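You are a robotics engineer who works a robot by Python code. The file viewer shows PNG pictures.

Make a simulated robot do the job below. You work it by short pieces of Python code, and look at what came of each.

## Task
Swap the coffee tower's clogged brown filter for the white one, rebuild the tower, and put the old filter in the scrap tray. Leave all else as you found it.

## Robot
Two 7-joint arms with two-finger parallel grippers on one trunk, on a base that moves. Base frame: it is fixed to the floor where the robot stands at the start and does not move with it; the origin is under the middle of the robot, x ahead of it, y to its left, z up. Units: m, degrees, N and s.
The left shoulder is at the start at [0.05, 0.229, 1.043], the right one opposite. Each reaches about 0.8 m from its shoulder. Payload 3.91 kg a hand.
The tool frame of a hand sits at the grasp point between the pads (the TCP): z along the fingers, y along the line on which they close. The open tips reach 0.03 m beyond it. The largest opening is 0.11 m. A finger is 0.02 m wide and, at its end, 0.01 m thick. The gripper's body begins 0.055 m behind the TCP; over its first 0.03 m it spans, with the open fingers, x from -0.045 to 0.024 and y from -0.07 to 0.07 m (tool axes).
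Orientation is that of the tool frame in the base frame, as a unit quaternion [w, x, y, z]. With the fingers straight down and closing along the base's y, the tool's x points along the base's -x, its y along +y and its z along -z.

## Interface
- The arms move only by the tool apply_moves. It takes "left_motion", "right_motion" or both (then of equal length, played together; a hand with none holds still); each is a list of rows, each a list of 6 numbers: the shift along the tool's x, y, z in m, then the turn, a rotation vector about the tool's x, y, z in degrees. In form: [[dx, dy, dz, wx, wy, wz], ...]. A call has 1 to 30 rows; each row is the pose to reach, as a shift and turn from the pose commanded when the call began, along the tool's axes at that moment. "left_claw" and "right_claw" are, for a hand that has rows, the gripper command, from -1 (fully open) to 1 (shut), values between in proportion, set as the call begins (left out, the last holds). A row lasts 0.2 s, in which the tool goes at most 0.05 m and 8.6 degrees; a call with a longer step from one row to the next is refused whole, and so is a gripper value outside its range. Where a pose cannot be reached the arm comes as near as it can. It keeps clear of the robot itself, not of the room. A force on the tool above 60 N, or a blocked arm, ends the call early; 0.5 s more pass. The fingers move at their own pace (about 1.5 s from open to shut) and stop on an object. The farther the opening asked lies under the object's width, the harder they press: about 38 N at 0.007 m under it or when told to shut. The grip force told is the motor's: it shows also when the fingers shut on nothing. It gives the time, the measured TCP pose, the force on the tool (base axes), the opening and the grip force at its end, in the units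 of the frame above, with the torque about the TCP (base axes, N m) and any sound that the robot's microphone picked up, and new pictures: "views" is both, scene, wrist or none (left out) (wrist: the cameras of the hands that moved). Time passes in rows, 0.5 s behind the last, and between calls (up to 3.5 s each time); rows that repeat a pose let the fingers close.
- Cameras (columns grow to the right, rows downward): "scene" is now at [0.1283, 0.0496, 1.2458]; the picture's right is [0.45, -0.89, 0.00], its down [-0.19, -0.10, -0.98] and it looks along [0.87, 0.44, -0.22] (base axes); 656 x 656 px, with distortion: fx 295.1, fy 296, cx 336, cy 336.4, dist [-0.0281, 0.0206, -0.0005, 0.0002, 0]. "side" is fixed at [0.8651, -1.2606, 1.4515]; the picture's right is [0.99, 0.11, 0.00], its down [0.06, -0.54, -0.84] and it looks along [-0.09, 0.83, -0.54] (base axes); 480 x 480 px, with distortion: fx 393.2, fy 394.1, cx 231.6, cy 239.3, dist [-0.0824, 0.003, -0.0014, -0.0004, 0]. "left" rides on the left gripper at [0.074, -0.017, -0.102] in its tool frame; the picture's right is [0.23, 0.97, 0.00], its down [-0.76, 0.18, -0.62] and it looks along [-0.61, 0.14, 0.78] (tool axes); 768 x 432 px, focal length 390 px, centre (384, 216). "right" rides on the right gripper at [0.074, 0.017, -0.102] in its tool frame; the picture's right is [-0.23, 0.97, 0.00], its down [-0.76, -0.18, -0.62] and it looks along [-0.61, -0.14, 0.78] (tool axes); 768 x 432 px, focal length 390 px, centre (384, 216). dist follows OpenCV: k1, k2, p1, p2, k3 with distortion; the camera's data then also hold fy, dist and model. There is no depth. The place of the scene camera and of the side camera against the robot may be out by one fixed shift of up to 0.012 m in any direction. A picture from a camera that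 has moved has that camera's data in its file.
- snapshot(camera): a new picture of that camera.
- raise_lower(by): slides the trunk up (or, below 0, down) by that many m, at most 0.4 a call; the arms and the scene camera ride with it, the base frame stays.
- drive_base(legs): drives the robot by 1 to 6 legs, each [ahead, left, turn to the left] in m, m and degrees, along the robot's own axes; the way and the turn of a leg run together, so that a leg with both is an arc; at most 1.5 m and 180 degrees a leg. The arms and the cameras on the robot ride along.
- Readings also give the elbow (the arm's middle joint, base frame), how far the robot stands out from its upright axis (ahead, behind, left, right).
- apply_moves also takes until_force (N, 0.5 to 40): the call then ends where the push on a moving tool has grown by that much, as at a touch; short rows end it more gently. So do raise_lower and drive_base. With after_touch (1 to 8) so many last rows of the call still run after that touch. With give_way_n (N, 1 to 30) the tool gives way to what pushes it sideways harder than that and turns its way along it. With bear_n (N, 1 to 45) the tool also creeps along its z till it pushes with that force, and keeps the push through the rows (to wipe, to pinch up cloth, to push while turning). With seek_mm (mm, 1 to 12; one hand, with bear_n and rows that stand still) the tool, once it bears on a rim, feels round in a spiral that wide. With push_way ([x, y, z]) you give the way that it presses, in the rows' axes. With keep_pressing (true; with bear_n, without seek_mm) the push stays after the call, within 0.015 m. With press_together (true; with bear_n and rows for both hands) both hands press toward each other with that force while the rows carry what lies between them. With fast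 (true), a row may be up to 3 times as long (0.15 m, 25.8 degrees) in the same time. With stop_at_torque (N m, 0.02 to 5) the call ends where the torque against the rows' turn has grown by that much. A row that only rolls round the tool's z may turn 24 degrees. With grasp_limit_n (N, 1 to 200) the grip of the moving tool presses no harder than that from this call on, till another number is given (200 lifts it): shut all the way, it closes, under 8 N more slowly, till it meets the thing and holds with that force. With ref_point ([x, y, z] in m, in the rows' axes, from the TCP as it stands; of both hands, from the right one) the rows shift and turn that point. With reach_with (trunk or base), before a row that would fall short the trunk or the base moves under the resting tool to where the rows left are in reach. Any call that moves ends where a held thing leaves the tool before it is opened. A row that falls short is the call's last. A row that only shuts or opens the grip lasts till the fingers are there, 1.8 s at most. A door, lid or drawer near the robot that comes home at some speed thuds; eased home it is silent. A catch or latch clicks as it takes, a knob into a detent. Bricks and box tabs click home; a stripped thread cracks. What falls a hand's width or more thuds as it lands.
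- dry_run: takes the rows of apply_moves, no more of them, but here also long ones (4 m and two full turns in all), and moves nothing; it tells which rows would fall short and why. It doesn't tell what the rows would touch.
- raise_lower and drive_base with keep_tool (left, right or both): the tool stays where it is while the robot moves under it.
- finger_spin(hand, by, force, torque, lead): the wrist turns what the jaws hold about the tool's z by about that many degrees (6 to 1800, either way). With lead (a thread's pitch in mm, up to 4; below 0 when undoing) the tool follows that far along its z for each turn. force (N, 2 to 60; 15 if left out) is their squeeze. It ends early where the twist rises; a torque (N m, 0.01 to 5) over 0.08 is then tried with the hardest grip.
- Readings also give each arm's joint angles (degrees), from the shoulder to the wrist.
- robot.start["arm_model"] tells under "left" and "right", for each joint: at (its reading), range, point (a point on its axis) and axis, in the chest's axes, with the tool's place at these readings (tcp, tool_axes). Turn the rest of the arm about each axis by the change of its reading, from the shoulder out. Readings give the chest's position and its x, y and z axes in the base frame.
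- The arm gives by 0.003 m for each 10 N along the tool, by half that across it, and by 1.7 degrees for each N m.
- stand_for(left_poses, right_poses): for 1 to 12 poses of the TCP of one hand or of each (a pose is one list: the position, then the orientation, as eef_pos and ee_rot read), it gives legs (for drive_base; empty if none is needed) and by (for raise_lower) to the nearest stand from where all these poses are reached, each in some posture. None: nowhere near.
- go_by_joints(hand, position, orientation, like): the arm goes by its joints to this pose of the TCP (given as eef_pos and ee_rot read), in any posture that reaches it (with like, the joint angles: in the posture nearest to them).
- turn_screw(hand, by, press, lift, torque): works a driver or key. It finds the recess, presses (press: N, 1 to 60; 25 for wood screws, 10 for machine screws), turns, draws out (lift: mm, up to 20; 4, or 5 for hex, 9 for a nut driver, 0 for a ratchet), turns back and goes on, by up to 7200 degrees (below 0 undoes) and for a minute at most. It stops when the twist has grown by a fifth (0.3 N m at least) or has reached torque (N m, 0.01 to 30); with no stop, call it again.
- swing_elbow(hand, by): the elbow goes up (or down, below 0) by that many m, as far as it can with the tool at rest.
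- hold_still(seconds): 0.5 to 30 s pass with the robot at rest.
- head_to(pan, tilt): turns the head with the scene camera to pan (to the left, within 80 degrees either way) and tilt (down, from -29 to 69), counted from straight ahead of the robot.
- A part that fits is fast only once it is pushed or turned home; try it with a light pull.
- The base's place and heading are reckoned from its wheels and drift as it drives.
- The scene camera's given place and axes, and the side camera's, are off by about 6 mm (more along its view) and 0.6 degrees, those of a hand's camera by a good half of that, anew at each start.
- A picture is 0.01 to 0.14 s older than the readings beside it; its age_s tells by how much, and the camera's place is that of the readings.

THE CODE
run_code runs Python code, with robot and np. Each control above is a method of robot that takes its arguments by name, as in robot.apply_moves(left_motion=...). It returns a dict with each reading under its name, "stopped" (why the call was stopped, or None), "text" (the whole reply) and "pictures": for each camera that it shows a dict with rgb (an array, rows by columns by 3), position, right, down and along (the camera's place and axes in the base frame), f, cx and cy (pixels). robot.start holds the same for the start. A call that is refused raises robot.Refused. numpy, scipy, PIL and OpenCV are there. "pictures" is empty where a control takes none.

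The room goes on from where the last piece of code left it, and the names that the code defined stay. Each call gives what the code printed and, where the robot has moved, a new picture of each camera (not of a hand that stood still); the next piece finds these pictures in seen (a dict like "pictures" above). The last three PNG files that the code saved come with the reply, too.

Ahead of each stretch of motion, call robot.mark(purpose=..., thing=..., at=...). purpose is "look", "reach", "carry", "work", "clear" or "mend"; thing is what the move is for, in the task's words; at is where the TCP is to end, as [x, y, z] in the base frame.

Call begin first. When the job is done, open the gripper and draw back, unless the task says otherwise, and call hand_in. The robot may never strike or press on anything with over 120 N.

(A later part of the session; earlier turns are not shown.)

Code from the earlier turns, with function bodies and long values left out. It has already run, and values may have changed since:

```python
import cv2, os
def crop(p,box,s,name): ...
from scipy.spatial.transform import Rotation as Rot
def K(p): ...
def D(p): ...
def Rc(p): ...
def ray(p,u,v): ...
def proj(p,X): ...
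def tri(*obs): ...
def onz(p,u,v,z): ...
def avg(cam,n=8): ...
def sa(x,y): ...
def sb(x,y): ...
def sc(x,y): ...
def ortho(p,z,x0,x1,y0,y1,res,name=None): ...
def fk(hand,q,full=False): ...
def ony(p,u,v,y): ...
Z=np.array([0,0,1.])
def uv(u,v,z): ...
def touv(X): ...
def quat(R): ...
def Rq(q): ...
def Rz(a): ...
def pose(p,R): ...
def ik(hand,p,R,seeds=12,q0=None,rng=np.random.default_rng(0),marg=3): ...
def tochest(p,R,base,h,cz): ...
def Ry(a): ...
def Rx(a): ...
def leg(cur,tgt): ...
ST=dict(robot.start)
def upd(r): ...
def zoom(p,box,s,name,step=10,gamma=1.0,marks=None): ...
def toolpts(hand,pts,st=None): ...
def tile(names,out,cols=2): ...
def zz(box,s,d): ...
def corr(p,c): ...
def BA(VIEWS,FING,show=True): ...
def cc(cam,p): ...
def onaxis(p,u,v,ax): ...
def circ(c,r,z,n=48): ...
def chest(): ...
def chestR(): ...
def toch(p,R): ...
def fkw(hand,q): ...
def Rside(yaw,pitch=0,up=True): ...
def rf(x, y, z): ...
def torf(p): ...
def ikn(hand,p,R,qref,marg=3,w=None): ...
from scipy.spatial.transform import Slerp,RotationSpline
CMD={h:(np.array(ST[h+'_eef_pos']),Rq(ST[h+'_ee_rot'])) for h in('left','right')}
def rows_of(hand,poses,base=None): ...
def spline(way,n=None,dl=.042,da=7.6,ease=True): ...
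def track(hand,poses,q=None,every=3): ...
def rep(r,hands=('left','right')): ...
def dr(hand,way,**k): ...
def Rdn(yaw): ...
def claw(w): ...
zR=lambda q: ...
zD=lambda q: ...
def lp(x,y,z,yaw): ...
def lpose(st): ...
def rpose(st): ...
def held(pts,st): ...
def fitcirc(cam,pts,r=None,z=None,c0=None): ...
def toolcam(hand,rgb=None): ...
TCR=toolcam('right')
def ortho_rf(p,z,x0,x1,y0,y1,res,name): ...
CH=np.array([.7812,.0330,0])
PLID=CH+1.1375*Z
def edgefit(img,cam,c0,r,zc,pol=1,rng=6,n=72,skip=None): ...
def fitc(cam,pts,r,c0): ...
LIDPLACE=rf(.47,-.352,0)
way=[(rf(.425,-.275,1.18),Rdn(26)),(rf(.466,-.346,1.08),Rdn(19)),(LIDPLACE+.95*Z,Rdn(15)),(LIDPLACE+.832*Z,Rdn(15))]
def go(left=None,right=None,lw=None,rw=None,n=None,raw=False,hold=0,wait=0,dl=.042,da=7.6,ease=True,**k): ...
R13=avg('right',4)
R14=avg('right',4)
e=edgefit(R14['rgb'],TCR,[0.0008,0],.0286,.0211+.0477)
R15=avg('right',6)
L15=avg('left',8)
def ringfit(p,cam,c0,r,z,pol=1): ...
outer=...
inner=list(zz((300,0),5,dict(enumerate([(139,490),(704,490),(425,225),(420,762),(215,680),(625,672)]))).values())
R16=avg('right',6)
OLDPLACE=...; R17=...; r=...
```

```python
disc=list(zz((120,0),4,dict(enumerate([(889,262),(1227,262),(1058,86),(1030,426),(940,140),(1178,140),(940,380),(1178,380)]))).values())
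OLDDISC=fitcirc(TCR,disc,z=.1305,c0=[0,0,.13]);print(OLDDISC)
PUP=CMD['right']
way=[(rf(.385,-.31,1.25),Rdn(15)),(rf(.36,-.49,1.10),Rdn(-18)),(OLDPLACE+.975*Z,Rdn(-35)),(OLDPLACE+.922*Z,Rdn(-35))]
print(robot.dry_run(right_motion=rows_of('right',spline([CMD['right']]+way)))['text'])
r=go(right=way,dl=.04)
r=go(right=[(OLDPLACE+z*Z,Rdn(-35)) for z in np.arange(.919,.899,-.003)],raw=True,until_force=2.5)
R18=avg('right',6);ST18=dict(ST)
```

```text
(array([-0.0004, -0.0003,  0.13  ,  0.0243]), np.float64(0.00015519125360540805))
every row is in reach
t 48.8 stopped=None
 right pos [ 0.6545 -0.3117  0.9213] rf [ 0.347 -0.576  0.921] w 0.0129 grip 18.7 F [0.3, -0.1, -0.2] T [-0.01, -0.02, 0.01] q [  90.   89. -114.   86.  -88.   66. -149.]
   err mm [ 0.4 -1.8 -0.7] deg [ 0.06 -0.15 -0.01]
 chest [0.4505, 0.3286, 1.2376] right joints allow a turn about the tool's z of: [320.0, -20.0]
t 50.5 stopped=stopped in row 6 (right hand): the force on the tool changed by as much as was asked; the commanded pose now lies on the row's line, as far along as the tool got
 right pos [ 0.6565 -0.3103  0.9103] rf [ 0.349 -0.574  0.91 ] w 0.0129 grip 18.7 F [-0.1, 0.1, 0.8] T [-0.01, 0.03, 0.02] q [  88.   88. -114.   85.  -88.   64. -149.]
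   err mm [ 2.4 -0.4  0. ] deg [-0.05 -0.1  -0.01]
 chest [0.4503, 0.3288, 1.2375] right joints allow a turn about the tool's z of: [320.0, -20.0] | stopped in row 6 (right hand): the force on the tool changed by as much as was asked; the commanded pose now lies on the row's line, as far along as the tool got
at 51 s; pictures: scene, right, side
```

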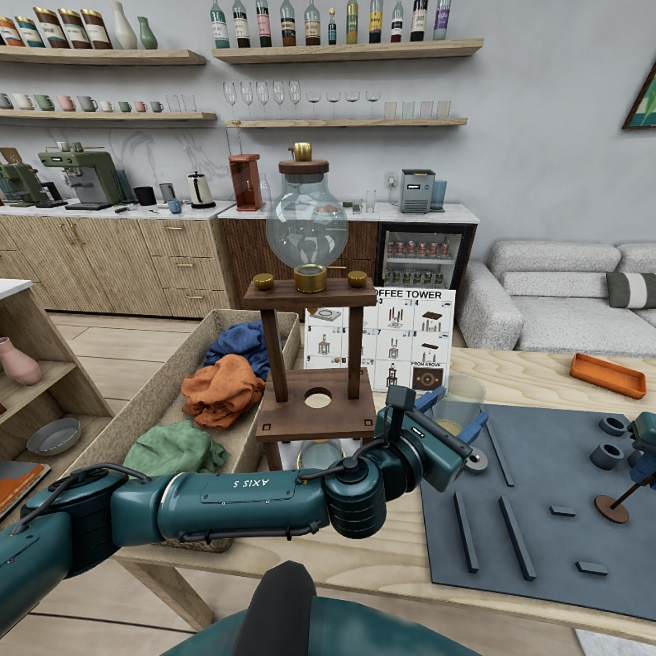

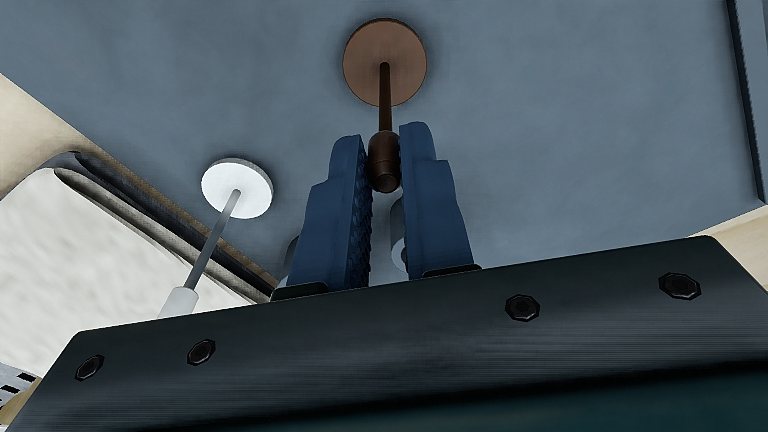

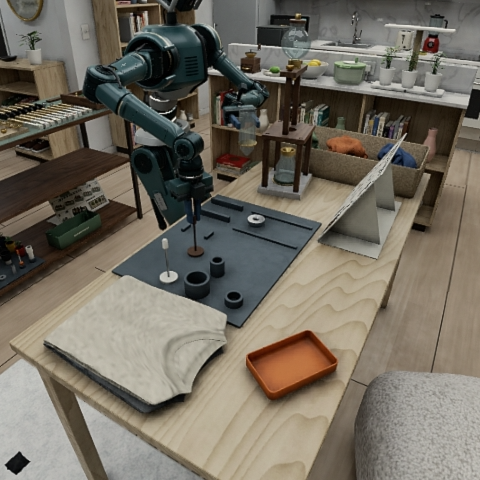

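```python
OLDDOWN=CMD['right']
o,d=ray(TCR,237,189);c=o+d*(.1305-o[2])/d[2];print(c)
e=edgefit(R18['rgb'],TCR,c[:2],.0243,.1305,rng=4);f=fitcirc(TCR,e,z=.1305,c0=list(c));print(f)
zoom(R18,(150,140,300,330),5,'a.png',step=20,marks=proj(TCR,np.vstack([circ(f[0][:2],.0243,.1305),[[f[0][0],f[0][1],z] for z in np.arange(.0105,.13,.01)]])))
WF=OLDDOWN[0]+OLDDOWN[1]@np.array([f[0][0],f[0][1],0]);WF[2]=0;print(WF,torf(WF))
ZF=OLDDOWN[0][2]
robot.mark(purpose='clear',thing='clogged brown filter',at=[float(x) for x in OLDPLACE+(ZF+.04)*Z])
r=go(right=[(OLDPLACE+z*Z,Rdn(-35)) for z in(ZF,ZF+.012,ZF+.036)],raw=True,rw=.036)
robot.mark(purpose='reach',thing='white filter',at=[float(x) for x in WF+ZF*Z])
r=go(right=[((OLDPLACE+WF)/2+(ZF+.055)*Z,Rdn(-45)),(WF+(ZF+.04)*Z,Rdn(-55))],dl=.035)
R19=avg('right',6);ST19=dict(ST)
e=edgefit(R19['rgb'],TCR,[0,0],.0243,.1705,rng=6);print(fitcirc(TCR,e,z=.1705,c0=[0,0,.17]))
zoom(R19,(300,0,480,200),5,'b.png',step=20,marks=proj(TCR,np.vstack([circ([0,0],.0243,.1705),circ([0,0],.0033,.0505,12)])))
```

```text
[-0.0604 -0.1229  0.1305]
(array([-0.0624, -0.1242,  0.1305,  0.0247]), np.float64(0.0005242819542564987))
[ 0.6026 -0.439   0.    ] [ 0.3261 -0.7116  0.    ]
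t 52.0 stopped=None
 right pos [ 0.6551 -0.3114  0.9454] rf [ 0.347 -0.575  0.945] w 0.0360 grip 0.0 F [1.0, 0.0, -0.2] T [0.02, 0.01, 0.0] q [  91.   91. -110.   88.  -89.   71. -149.]
   err mm [ 1.  -1.5 -0.9] deg [-0.05 -0.1  -0.01]
 chest [0.4504, 0.3287, 1.2376] right joints allow a turn about the tool's z of: [320.0, -20.0]
t 53.7 stopped=None
 right pos [ 0.6042 -0.441   0.9512] rf [ 0.328 -0.713  0.951] w 0.0360 grip 0.1 F [0.6, 0.0, 0.1] T [0.05, -0.02, 0.0] q [  86.   84. -108.   52.  -76.   72. -159.]
   err mm [ 1.6 -2.   0.9] deg [0. 0. 0.]
 chest [0.4503, 0.3288, 1.2376] right joints allow a turn about the tool's z of: [330.0, -10.0]
(array([0.0001, 0.0004, 0.17  , 0.0246]), np.float64(0.00045458056036673847))
at 54 s; pictures: scene, right, side, a.png, b.png
```

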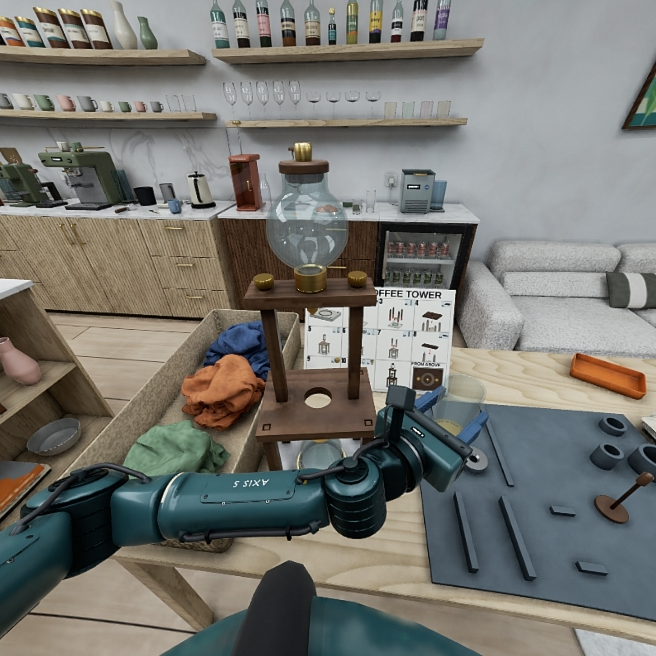

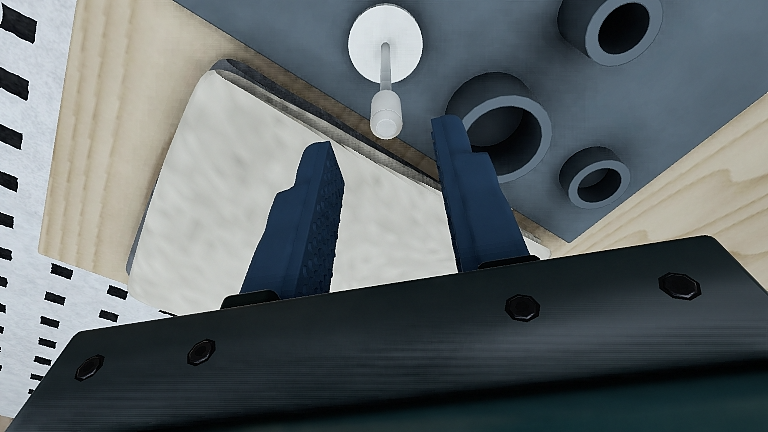

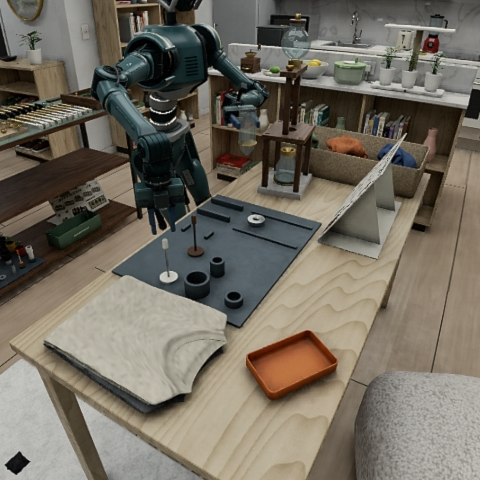

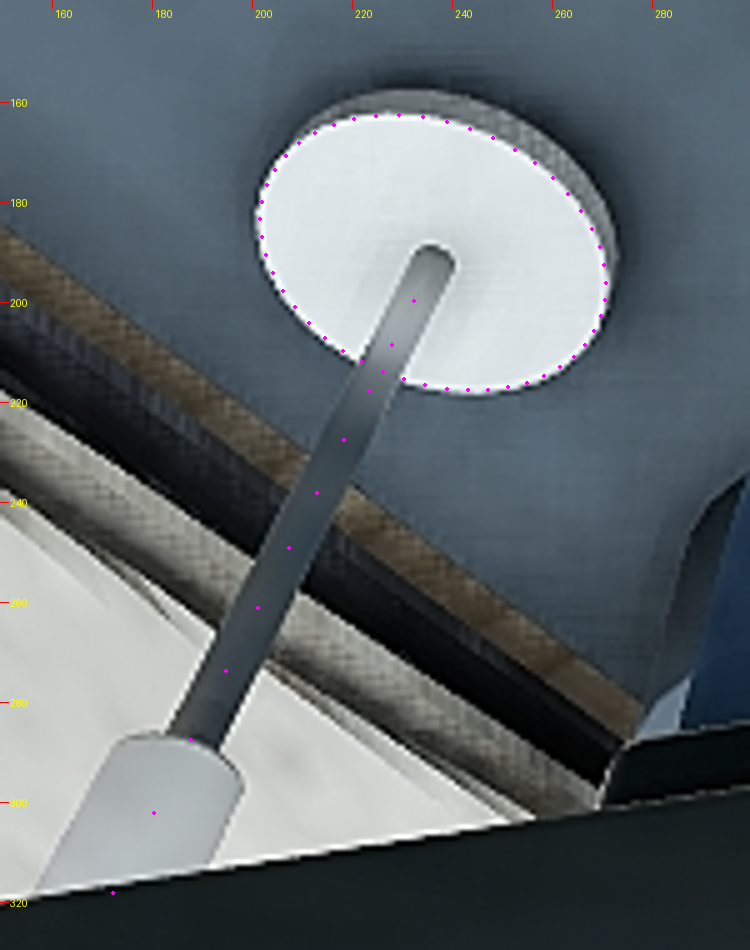

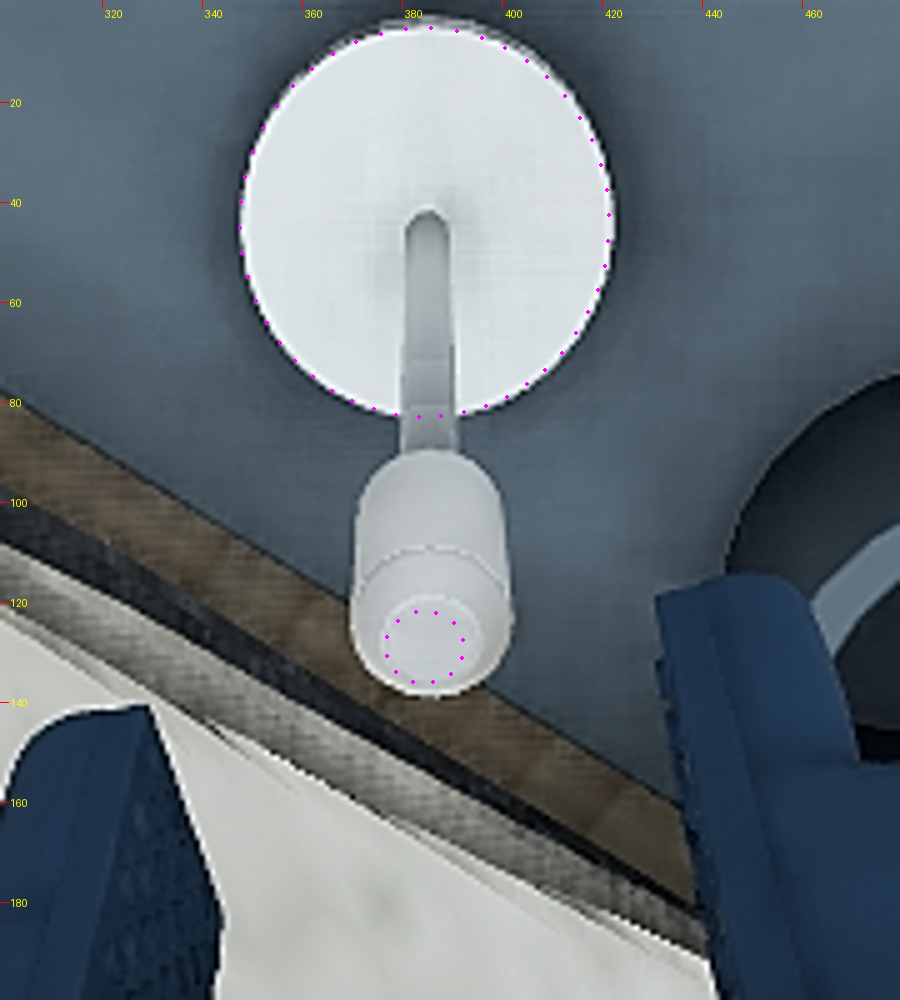

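```python
r=go(right=[(WF+ZF*Z,Rdn(-55))],dl=.02)
r=go(right=[CMD['right']],raw=True,rw=0,grasp_limit_n=20,hold=1)
if 0.009<ST['right_gripper_width']<0.016:
    robot.mark(purpose='carry',thing='white filter',at=[float(x) for x in PLID])
    way=[(WF+(ZF+.05)*Z,Rdn(-55)),(rf(.333,-.675,1.06),Rdn(-48)),(rf(.355,-.53,1.19),Rdn(-20)),(rf(.382,-.33,1.265),Rdn(12)),(CH+1.262*Z,Rdn(30))]
    t=robot.dry_run(right_motion=rows_of('right',spline([CMD['right']]+way,dl=.04)))['text'];print(t)
    if t.startswith('every'):
        r=go(right=way,dl=.04)
        R20=avg('right',8);L20=avg('left',8);S20=avg('scene',6);ST20=dict(ST)
        e=edgefit(R20['rgb'],TCR,[0,0],.0243,.1305,rng=5);print(fitcirc(TCR,e,z=.1305,c0=[0,0,.13]))
        zoom(R17,(320,0,450,130),6,'t1.png',step=20,gamma=1.2);zoom(R20,(320,0,450,130),6,'t2.png',step=20,gamma=1.2);tile(['t1.png','t2.png'],'a.png');os.remove('t1.png');os.remove('t2.png')
        zoom(S20,(425,330,515,430),9,'b.png',gamma=1.2)
```

```text
t 55.0 stopped=None
 right pos [ 0.6043 -0.4408  0.9099] rf [ 0.328 -0.713  0.91 ] w 0.0360 grip 0.0 F [0.7, 0.1, -0.8] T [-0.04, -0.01, -0.01] q [  78.   81. -110.   48.  -69.   66. -162.]
   err mm [ 1.7 -1.8 -0.4] deg [ 0.    0.   -0.09]
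 chest [0.4503, 0.3287, 1.2376] right joints allow a turn about the tool's z of: [330.0, -10.0]
t 56.5 stopped=None
 right pos [ 0.6048 -0.4411  0.9096] rf [ 0.329 -0.713  0.91 ] w 0.0130 grip 18.5 F [0.2, 0.6, 0.0] T [0.01, 0.03, -0.01] q [  78.   80. -110.   48.  -69.   66. -162.]
   err mm [ 2.2 -2.1 -0.7] deg [ 0.    0.   -0.09]
 chest [0.4504, 0.3288, 1.2376] right joints allow a turn about the tool's z of: [330.0, -10.0]
every row is in reach
t 60.8 stopped=None
 right pos [0.7821 0.0319 1.2616] rf [ 0.392 -0.212  1.262] w 0.0130 grip 18.1 F [-0.6, 0.5, -1.0] T [0.02, -0.02, -0.01] q [ 132.   48. -102.  105.  -58.  102. -153.]
   err mm [ 0.9 -1.1 -0.4] deg [-0.03  0.23  0.31]
 chest [0.4502, 0.3291, 1.236] right joints allow a turn about the tool's z of: [340.0, -20.0]
(array([-0.0008,  0.001 ,  0.13  ,  0.0247]), np.float64(0.00039993706803873415))
at 61 s; pictures: scene, right, side, a.png, b.png
```

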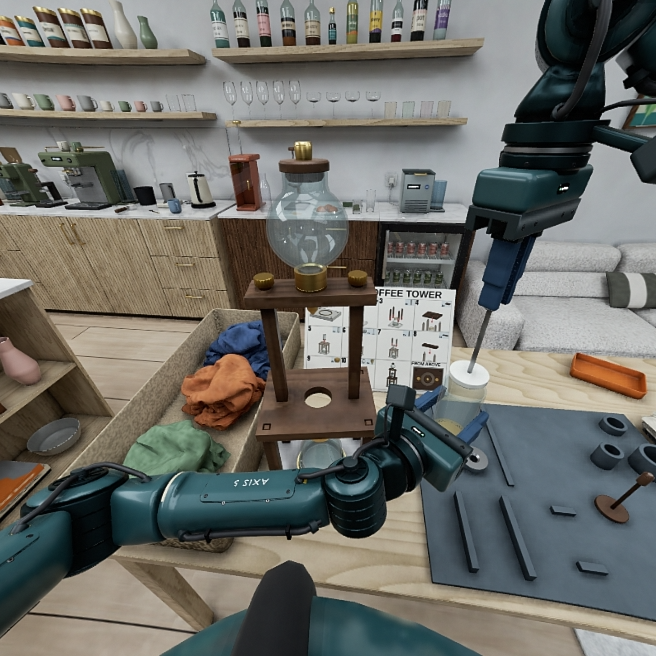

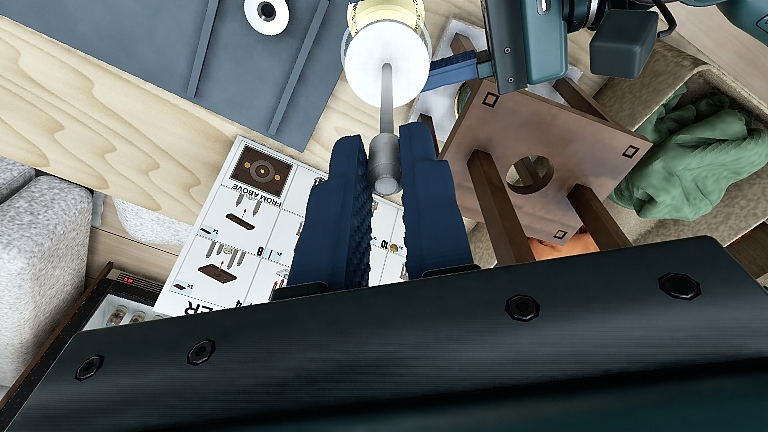

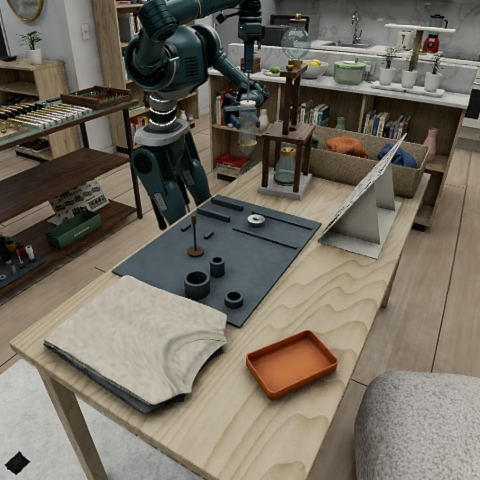

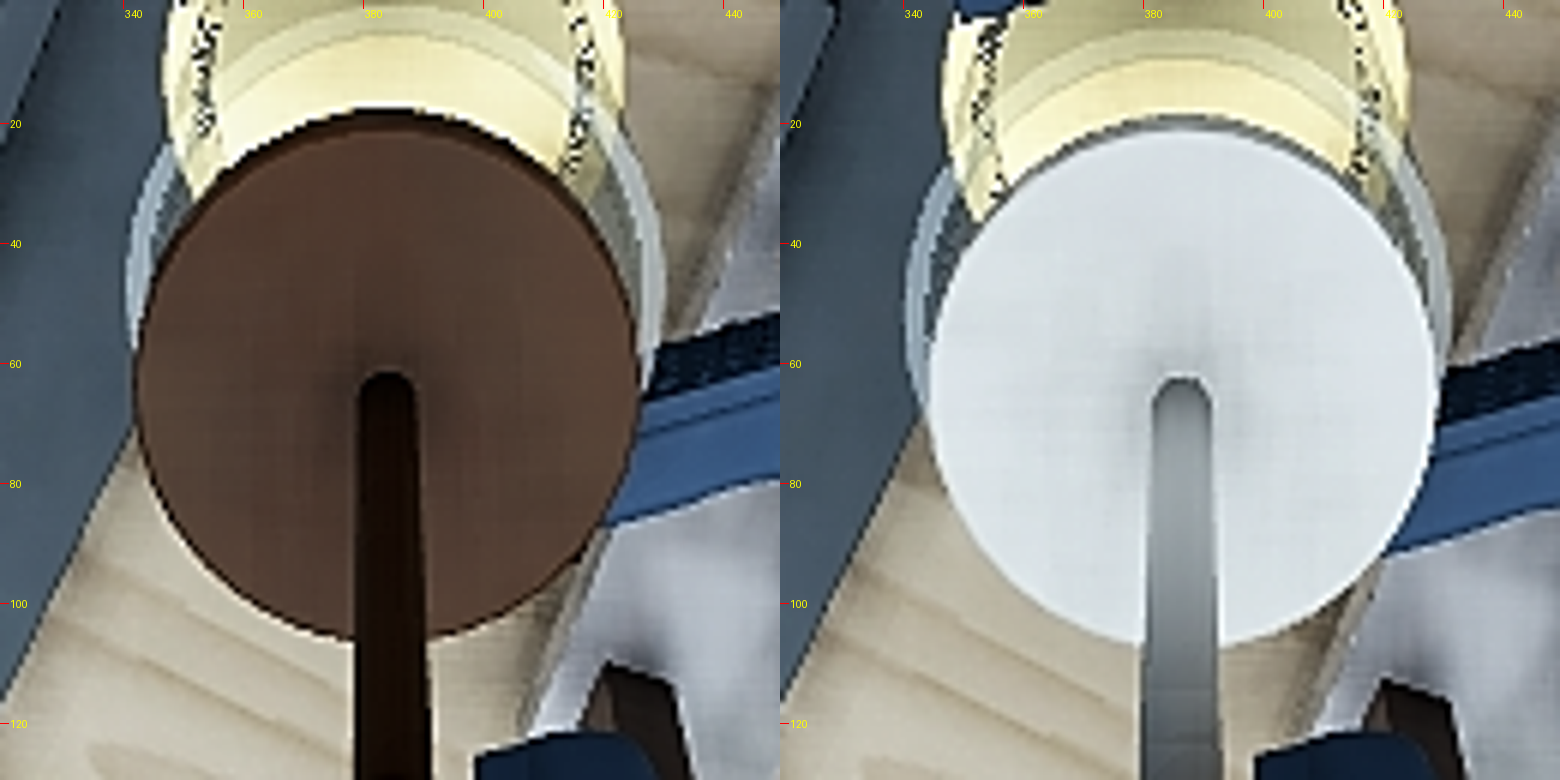

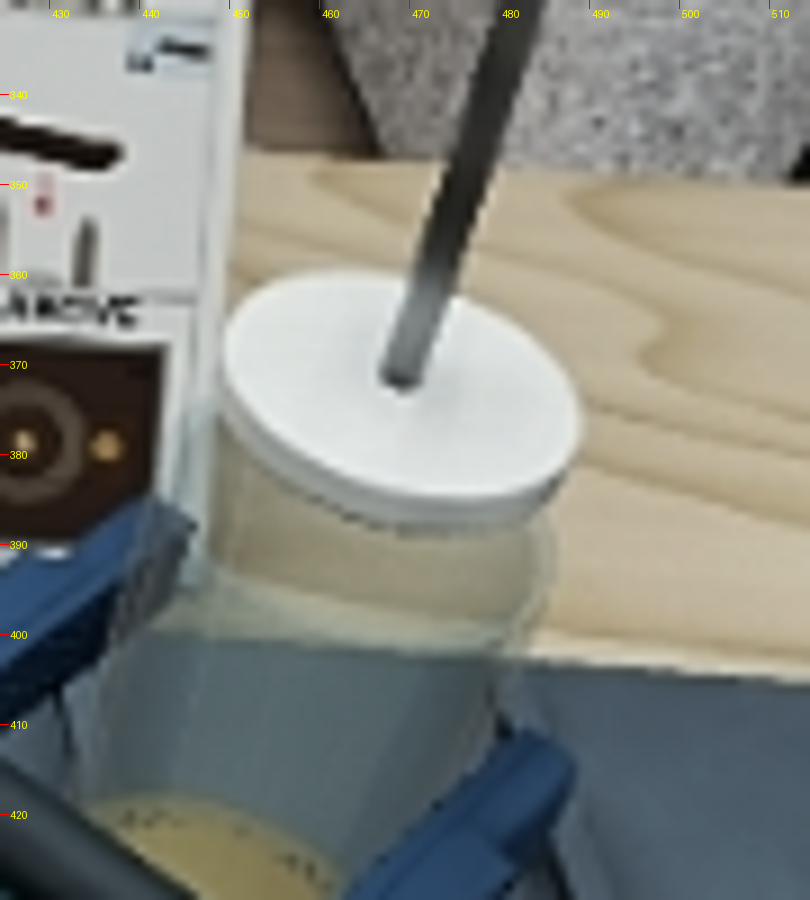

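```python
rim=list(zz((190,0),6,dict(enumerate([(905,315),(1452,305),(1180,28),(950,168),(1412,165),(925,410),(1440,390)]))).values())
fr=fitcirc(TCR,rim,z=.1575,c0=[0,0,.1575]);print(fr)
dsc=list(zz((190,0),6,dict(enumerate([(929,385),(1438,385),(1182,130),(1140,644),(1225,646),(1003,207),(1362,207),(1005,570),(1360,570)]))).values())
fd=fitcirc(TCR,dsc,z=.1305,c0=[0,0,.13]);print(fd)
off=np.r_[fr[0][:2]-fd[0][:2],0];print('shift in tool',off)
CH2=CH+CMD['right'][1]@off;CH2[2]=0;print(CH2)
if np.linalg.norm(off)<.004:
    r=go(right=[(CH2+z*Z,Rdn(30)) for z in(1.256,1.250,1.244,1.238,1.232,1.225)],raw=True,until_force=2.5)
    R21=avg('right',6);L21=avg('left',8);ST21=dict(ST)
    zoom(R21,(320,0,450,130),6,'a.png',step=20,gamma=1.2);zoom(L21,(270,0,560,290),3,'b.png',step=20)
```

```text
(array([-0.0018,  0.0007,  0.1575,  0.0288]), np.float64(0.00015599388466191894))
(array([-0.0008,  0.0011,  0.13  ,  0.0245]), np.float64(0.00014453604715509674))
shift in tool [-0.001  -0.0005  0.    ]
[0.7823 0.0328 0.    ]
t 62.7 stopped=None
 right pos [0.7824 0.0305 1.2244] rf [ 0.392 -0.214  1.224] w 0.0130 grip 18.6 F [0.3, 0.2, -0.8] T [0.02, 0.0, 0.0] q [ 128.   50. -103.  109.  -62.   98. -152.]
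   err mm [ 0.1 -2.3 -0.6] deg [-0.03  0.23  0.31]
 chest [0.4502, 0.3292, 1.236] right joints allow a turn about the tool's z of: [340.0, -20.0]
at 63 s; pictures: scene, right, side, a.png, b.png
```

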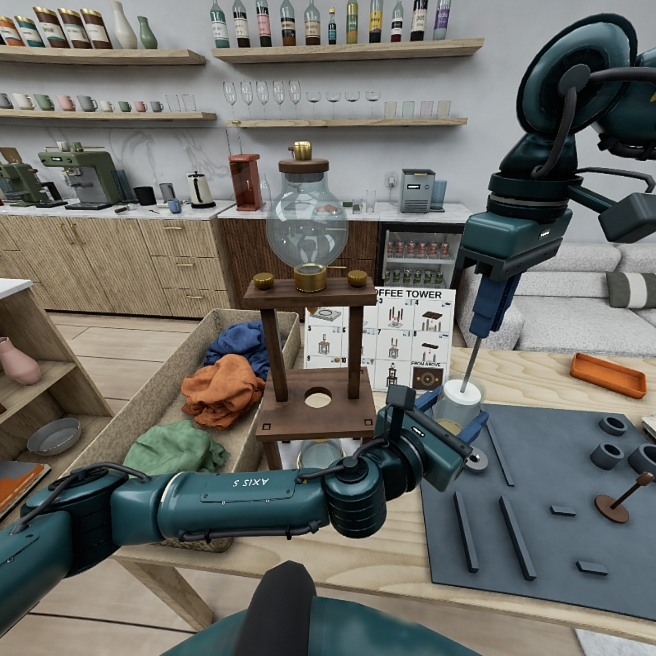

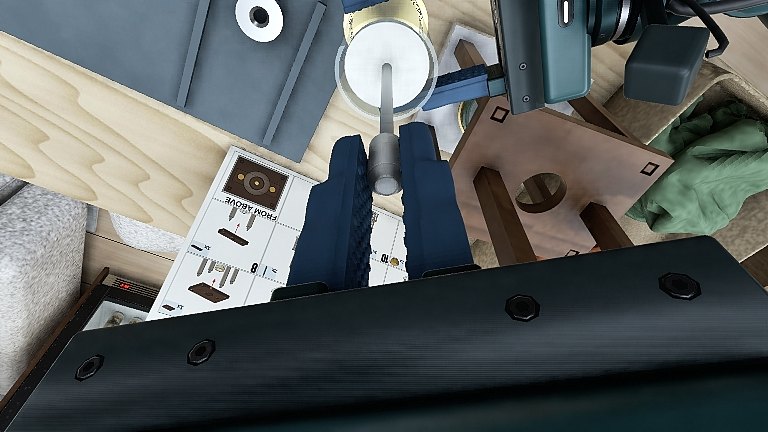

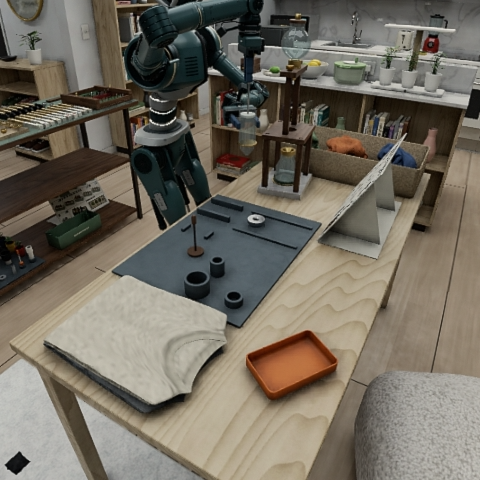

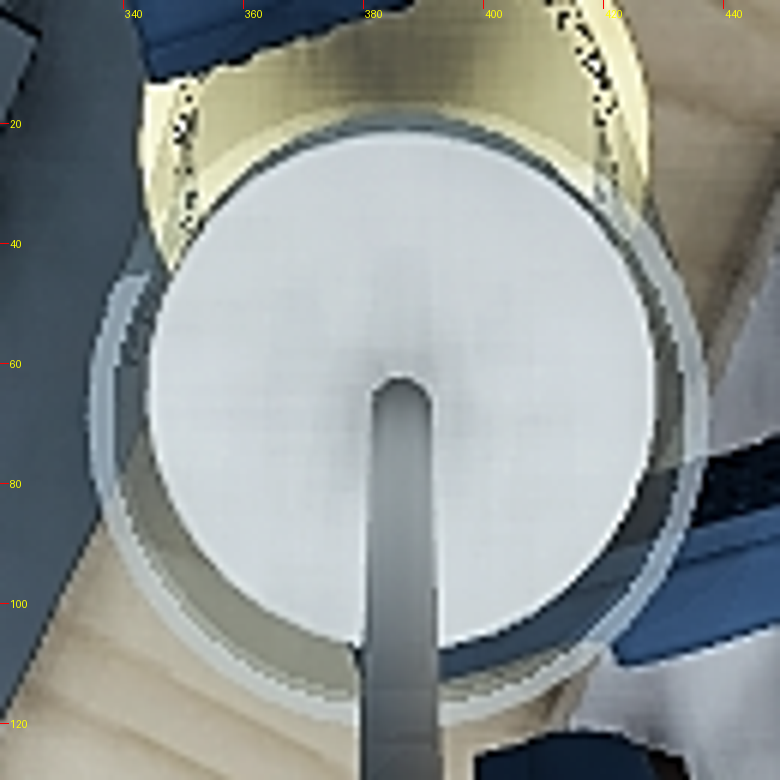

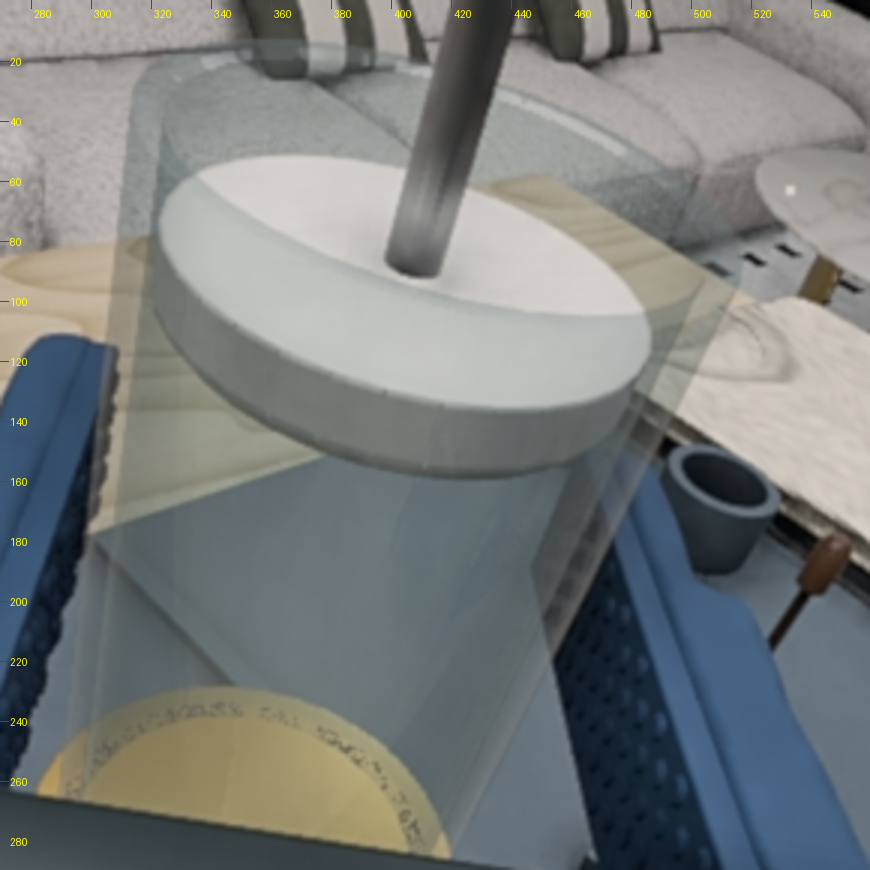

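```python
CH3=CH+CMD['right'][1]@np.array([.0010,-.0006,0]);CH3[2]=0
r=go(right=[(CH3+1.146*Z,Rdn(30))],dl=.014)
R22=avg('right',8);L22=avg('left',8);ST22=dict(ST)
zoom(R22,(295,0,475,220),5,'a.png',step=20,gamma=1.1,marks=proj(TCR,np.vstack([circ([0,0],.0288,.0415),circ([0,0],.033,.146)])))
zoom(L22,(270,0,560,290),3,'b.png',step=20)
```

```text
t 64.5 stopped=None
 right pos [0.7815 0.0327 1.146 ] rf [ 0.391 -0.212  1.146] w 0.0130 grip 18.4 F [-0.8, 0.0, -1.2] T [0.0, 0.0, -0.01] q [ 122.   52. -108.  116.  -70.   89. -150.]
   err mm [1.1 0.6 0. ] deg [-0.03  0.23  0.31]
 chest [0.4501, 0.3293, 1.2359] right joints allow a turn about the tool's z of: [330.0, -20.0]
at 64 s; pictures: scene, right, side, a.png, b.png
```

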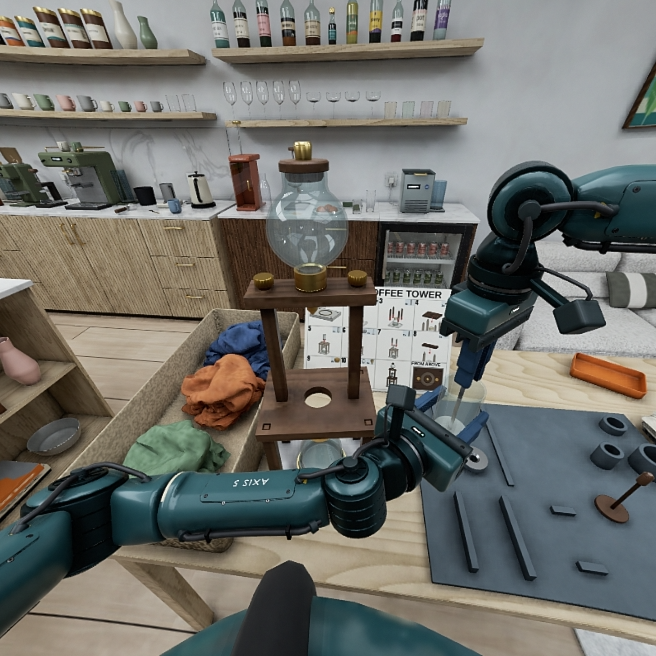

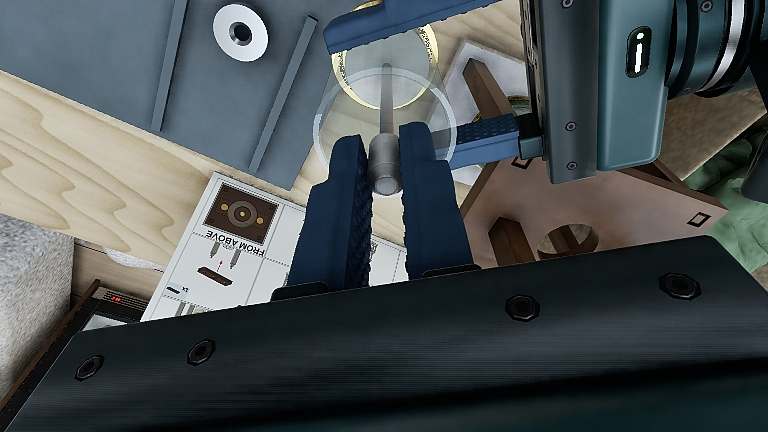

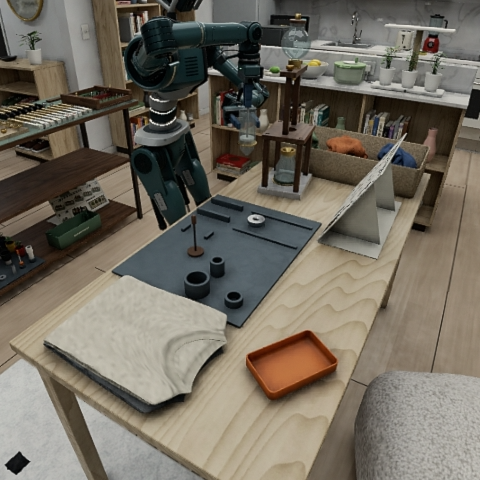

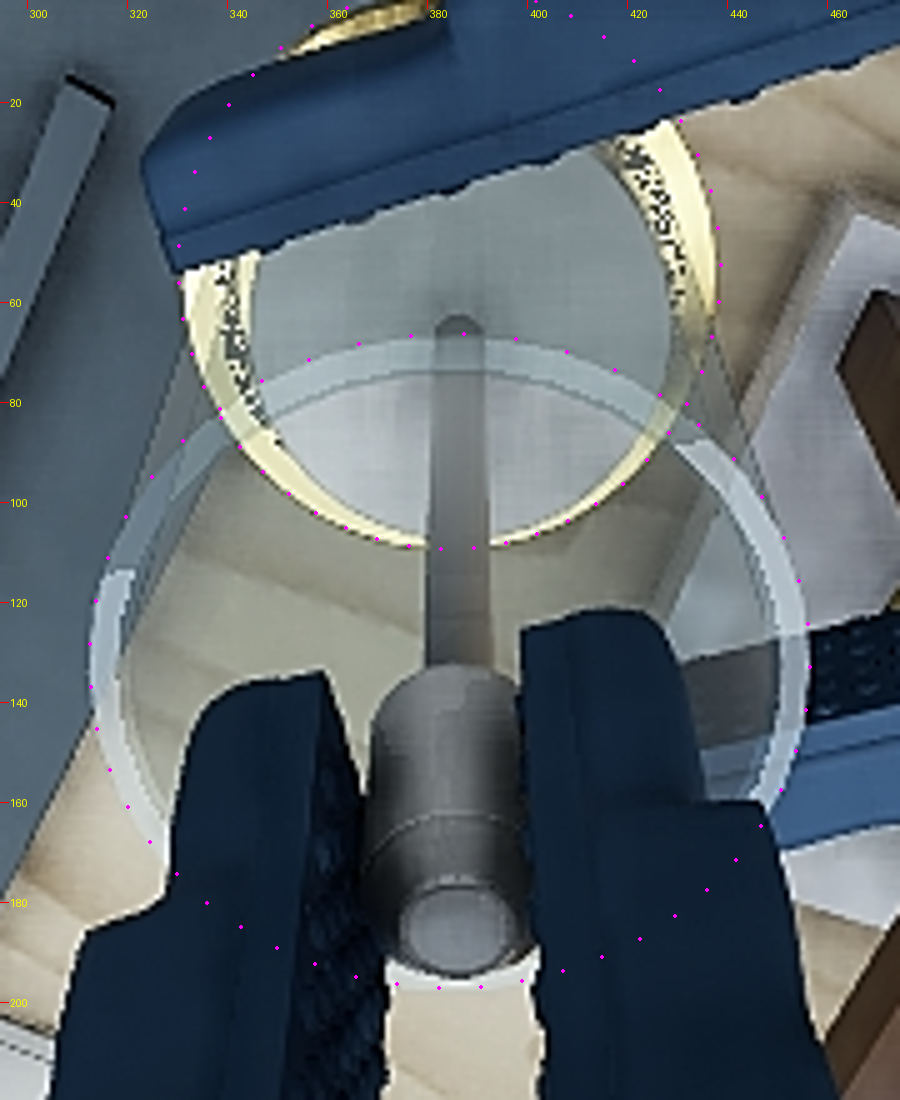

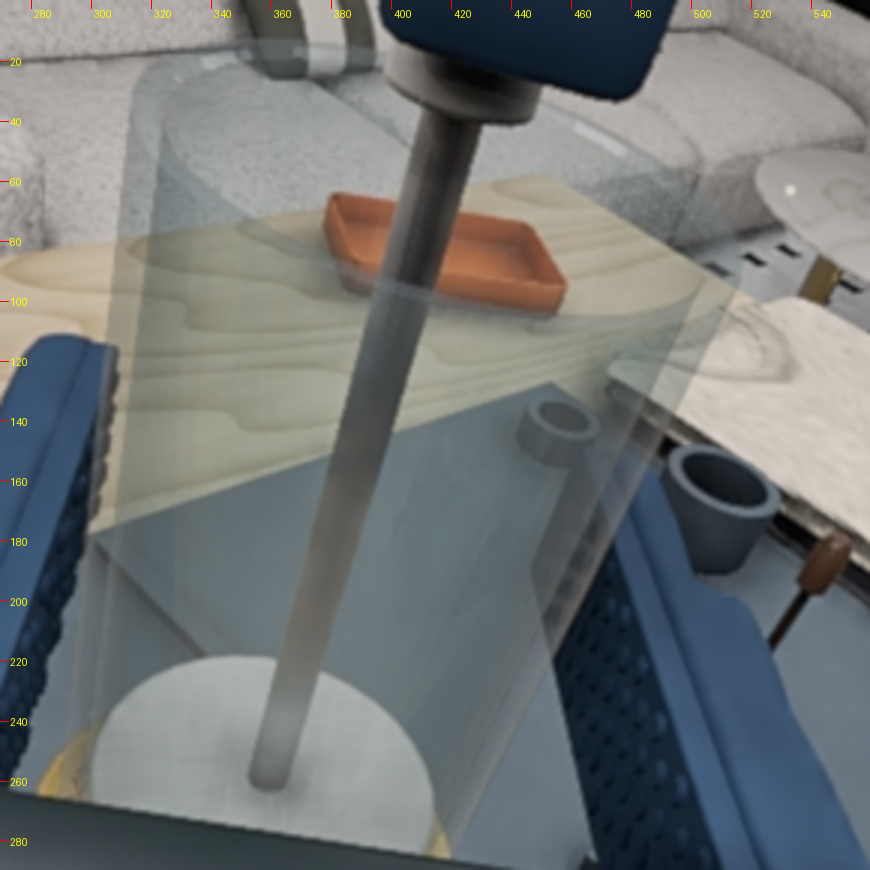

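```python
CH3=CH3+CMD['right'][1]@np.array([.0003,-.0004,0]);CH3[2]=0
r=go(right=[(CH3+z*Z,Rdn(30)) for z in(1.143,1.141,1.139,1.1375,1.136,1.1345,1.133)],raw=True,until_force=2.5)
zt_=CMD['right'][0][2];print(zt_,'left',ST['left_ft_force'],ST['left_eef_pos'])
if r['stopped'] and zt_<1.14:
    robot.mark(purpose='clear',thing='white filter',at=[float(x) for x in CH3+1.18*Z])
    r=go(right=[(CH3+z*Z,Rdn(30)) for z in(zt_,zt_+.012,1.18)],raw=True,rw=.034)
R23=avg('right',8);L23=avg('left',8);ST23=dict(ST)
zoom(R23,(300,0,480,200),5,'a.png',step=20,gamma=1.1,marks=proj(TCR,np.vstack([circ([0,0],.0288,.0755),circ([0,0],.0033,.053,12)])))
zoom(L15,(270,0,560,290),3,'t1.png',step=20);zoom(L23,(270,0,560,290),3,'t2.png',step=20);tile(['t1.png','t2.png'],'b.png');os.remove('t1.png');os.remove('t2.png')
```

```text
t 66.3 stopped=stopped in row 7 (right hand): the force on the tool changed by as much as was asked; the commanded pose now lies on the row's line, as far along as the tool got
 right pos [0.7826 0.0297 1.1371] rf [ 0.393 -0.214  1.137] w 0.0130 grip 18.3 F [-0.1, 0.5, -0.8] T [0.0, -0.03, -0.02] q [ 121.   53. -109.  117.  -71.   88. -150.]
   err mm [ 2.4 -2.   0. ] deg [-0.15  0.21  0.08]
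 chest [0.4502, 0.3292, 1.2359] right joints allow a turn about the tool's z of: [330.0, -20.0] | stopped in row 7 (right hand): the force on the tool changed by as much as was asked; the commanded pose now lies on the row's line, as far along as the tool got
1.1371 left [-0.8, 0.9, -3.1] [0.7776, 0.0442, 1.06]
t 67.6 stopped=None
 right pos [0.7816 0.0328 1.1785] rf [ 0.391 -0.211  1.178] w 0.0334 grip 0.0 F [0.5, 0.2, 0.7] T [0.0, 0.0, -0.02] q [ 124.   52. -105.  114.  -67.   93. -150.]
   err mm [ 1.4  1.1 -1.5] deg [-0.15  0.21  0.08]
 chest [0.4502, 0.3291, 1.2359] right joints allow a turn about the tool's z of: [330.0, -20.0]
at 68 s; pictures: scene, right, side, a.png, b.png
```

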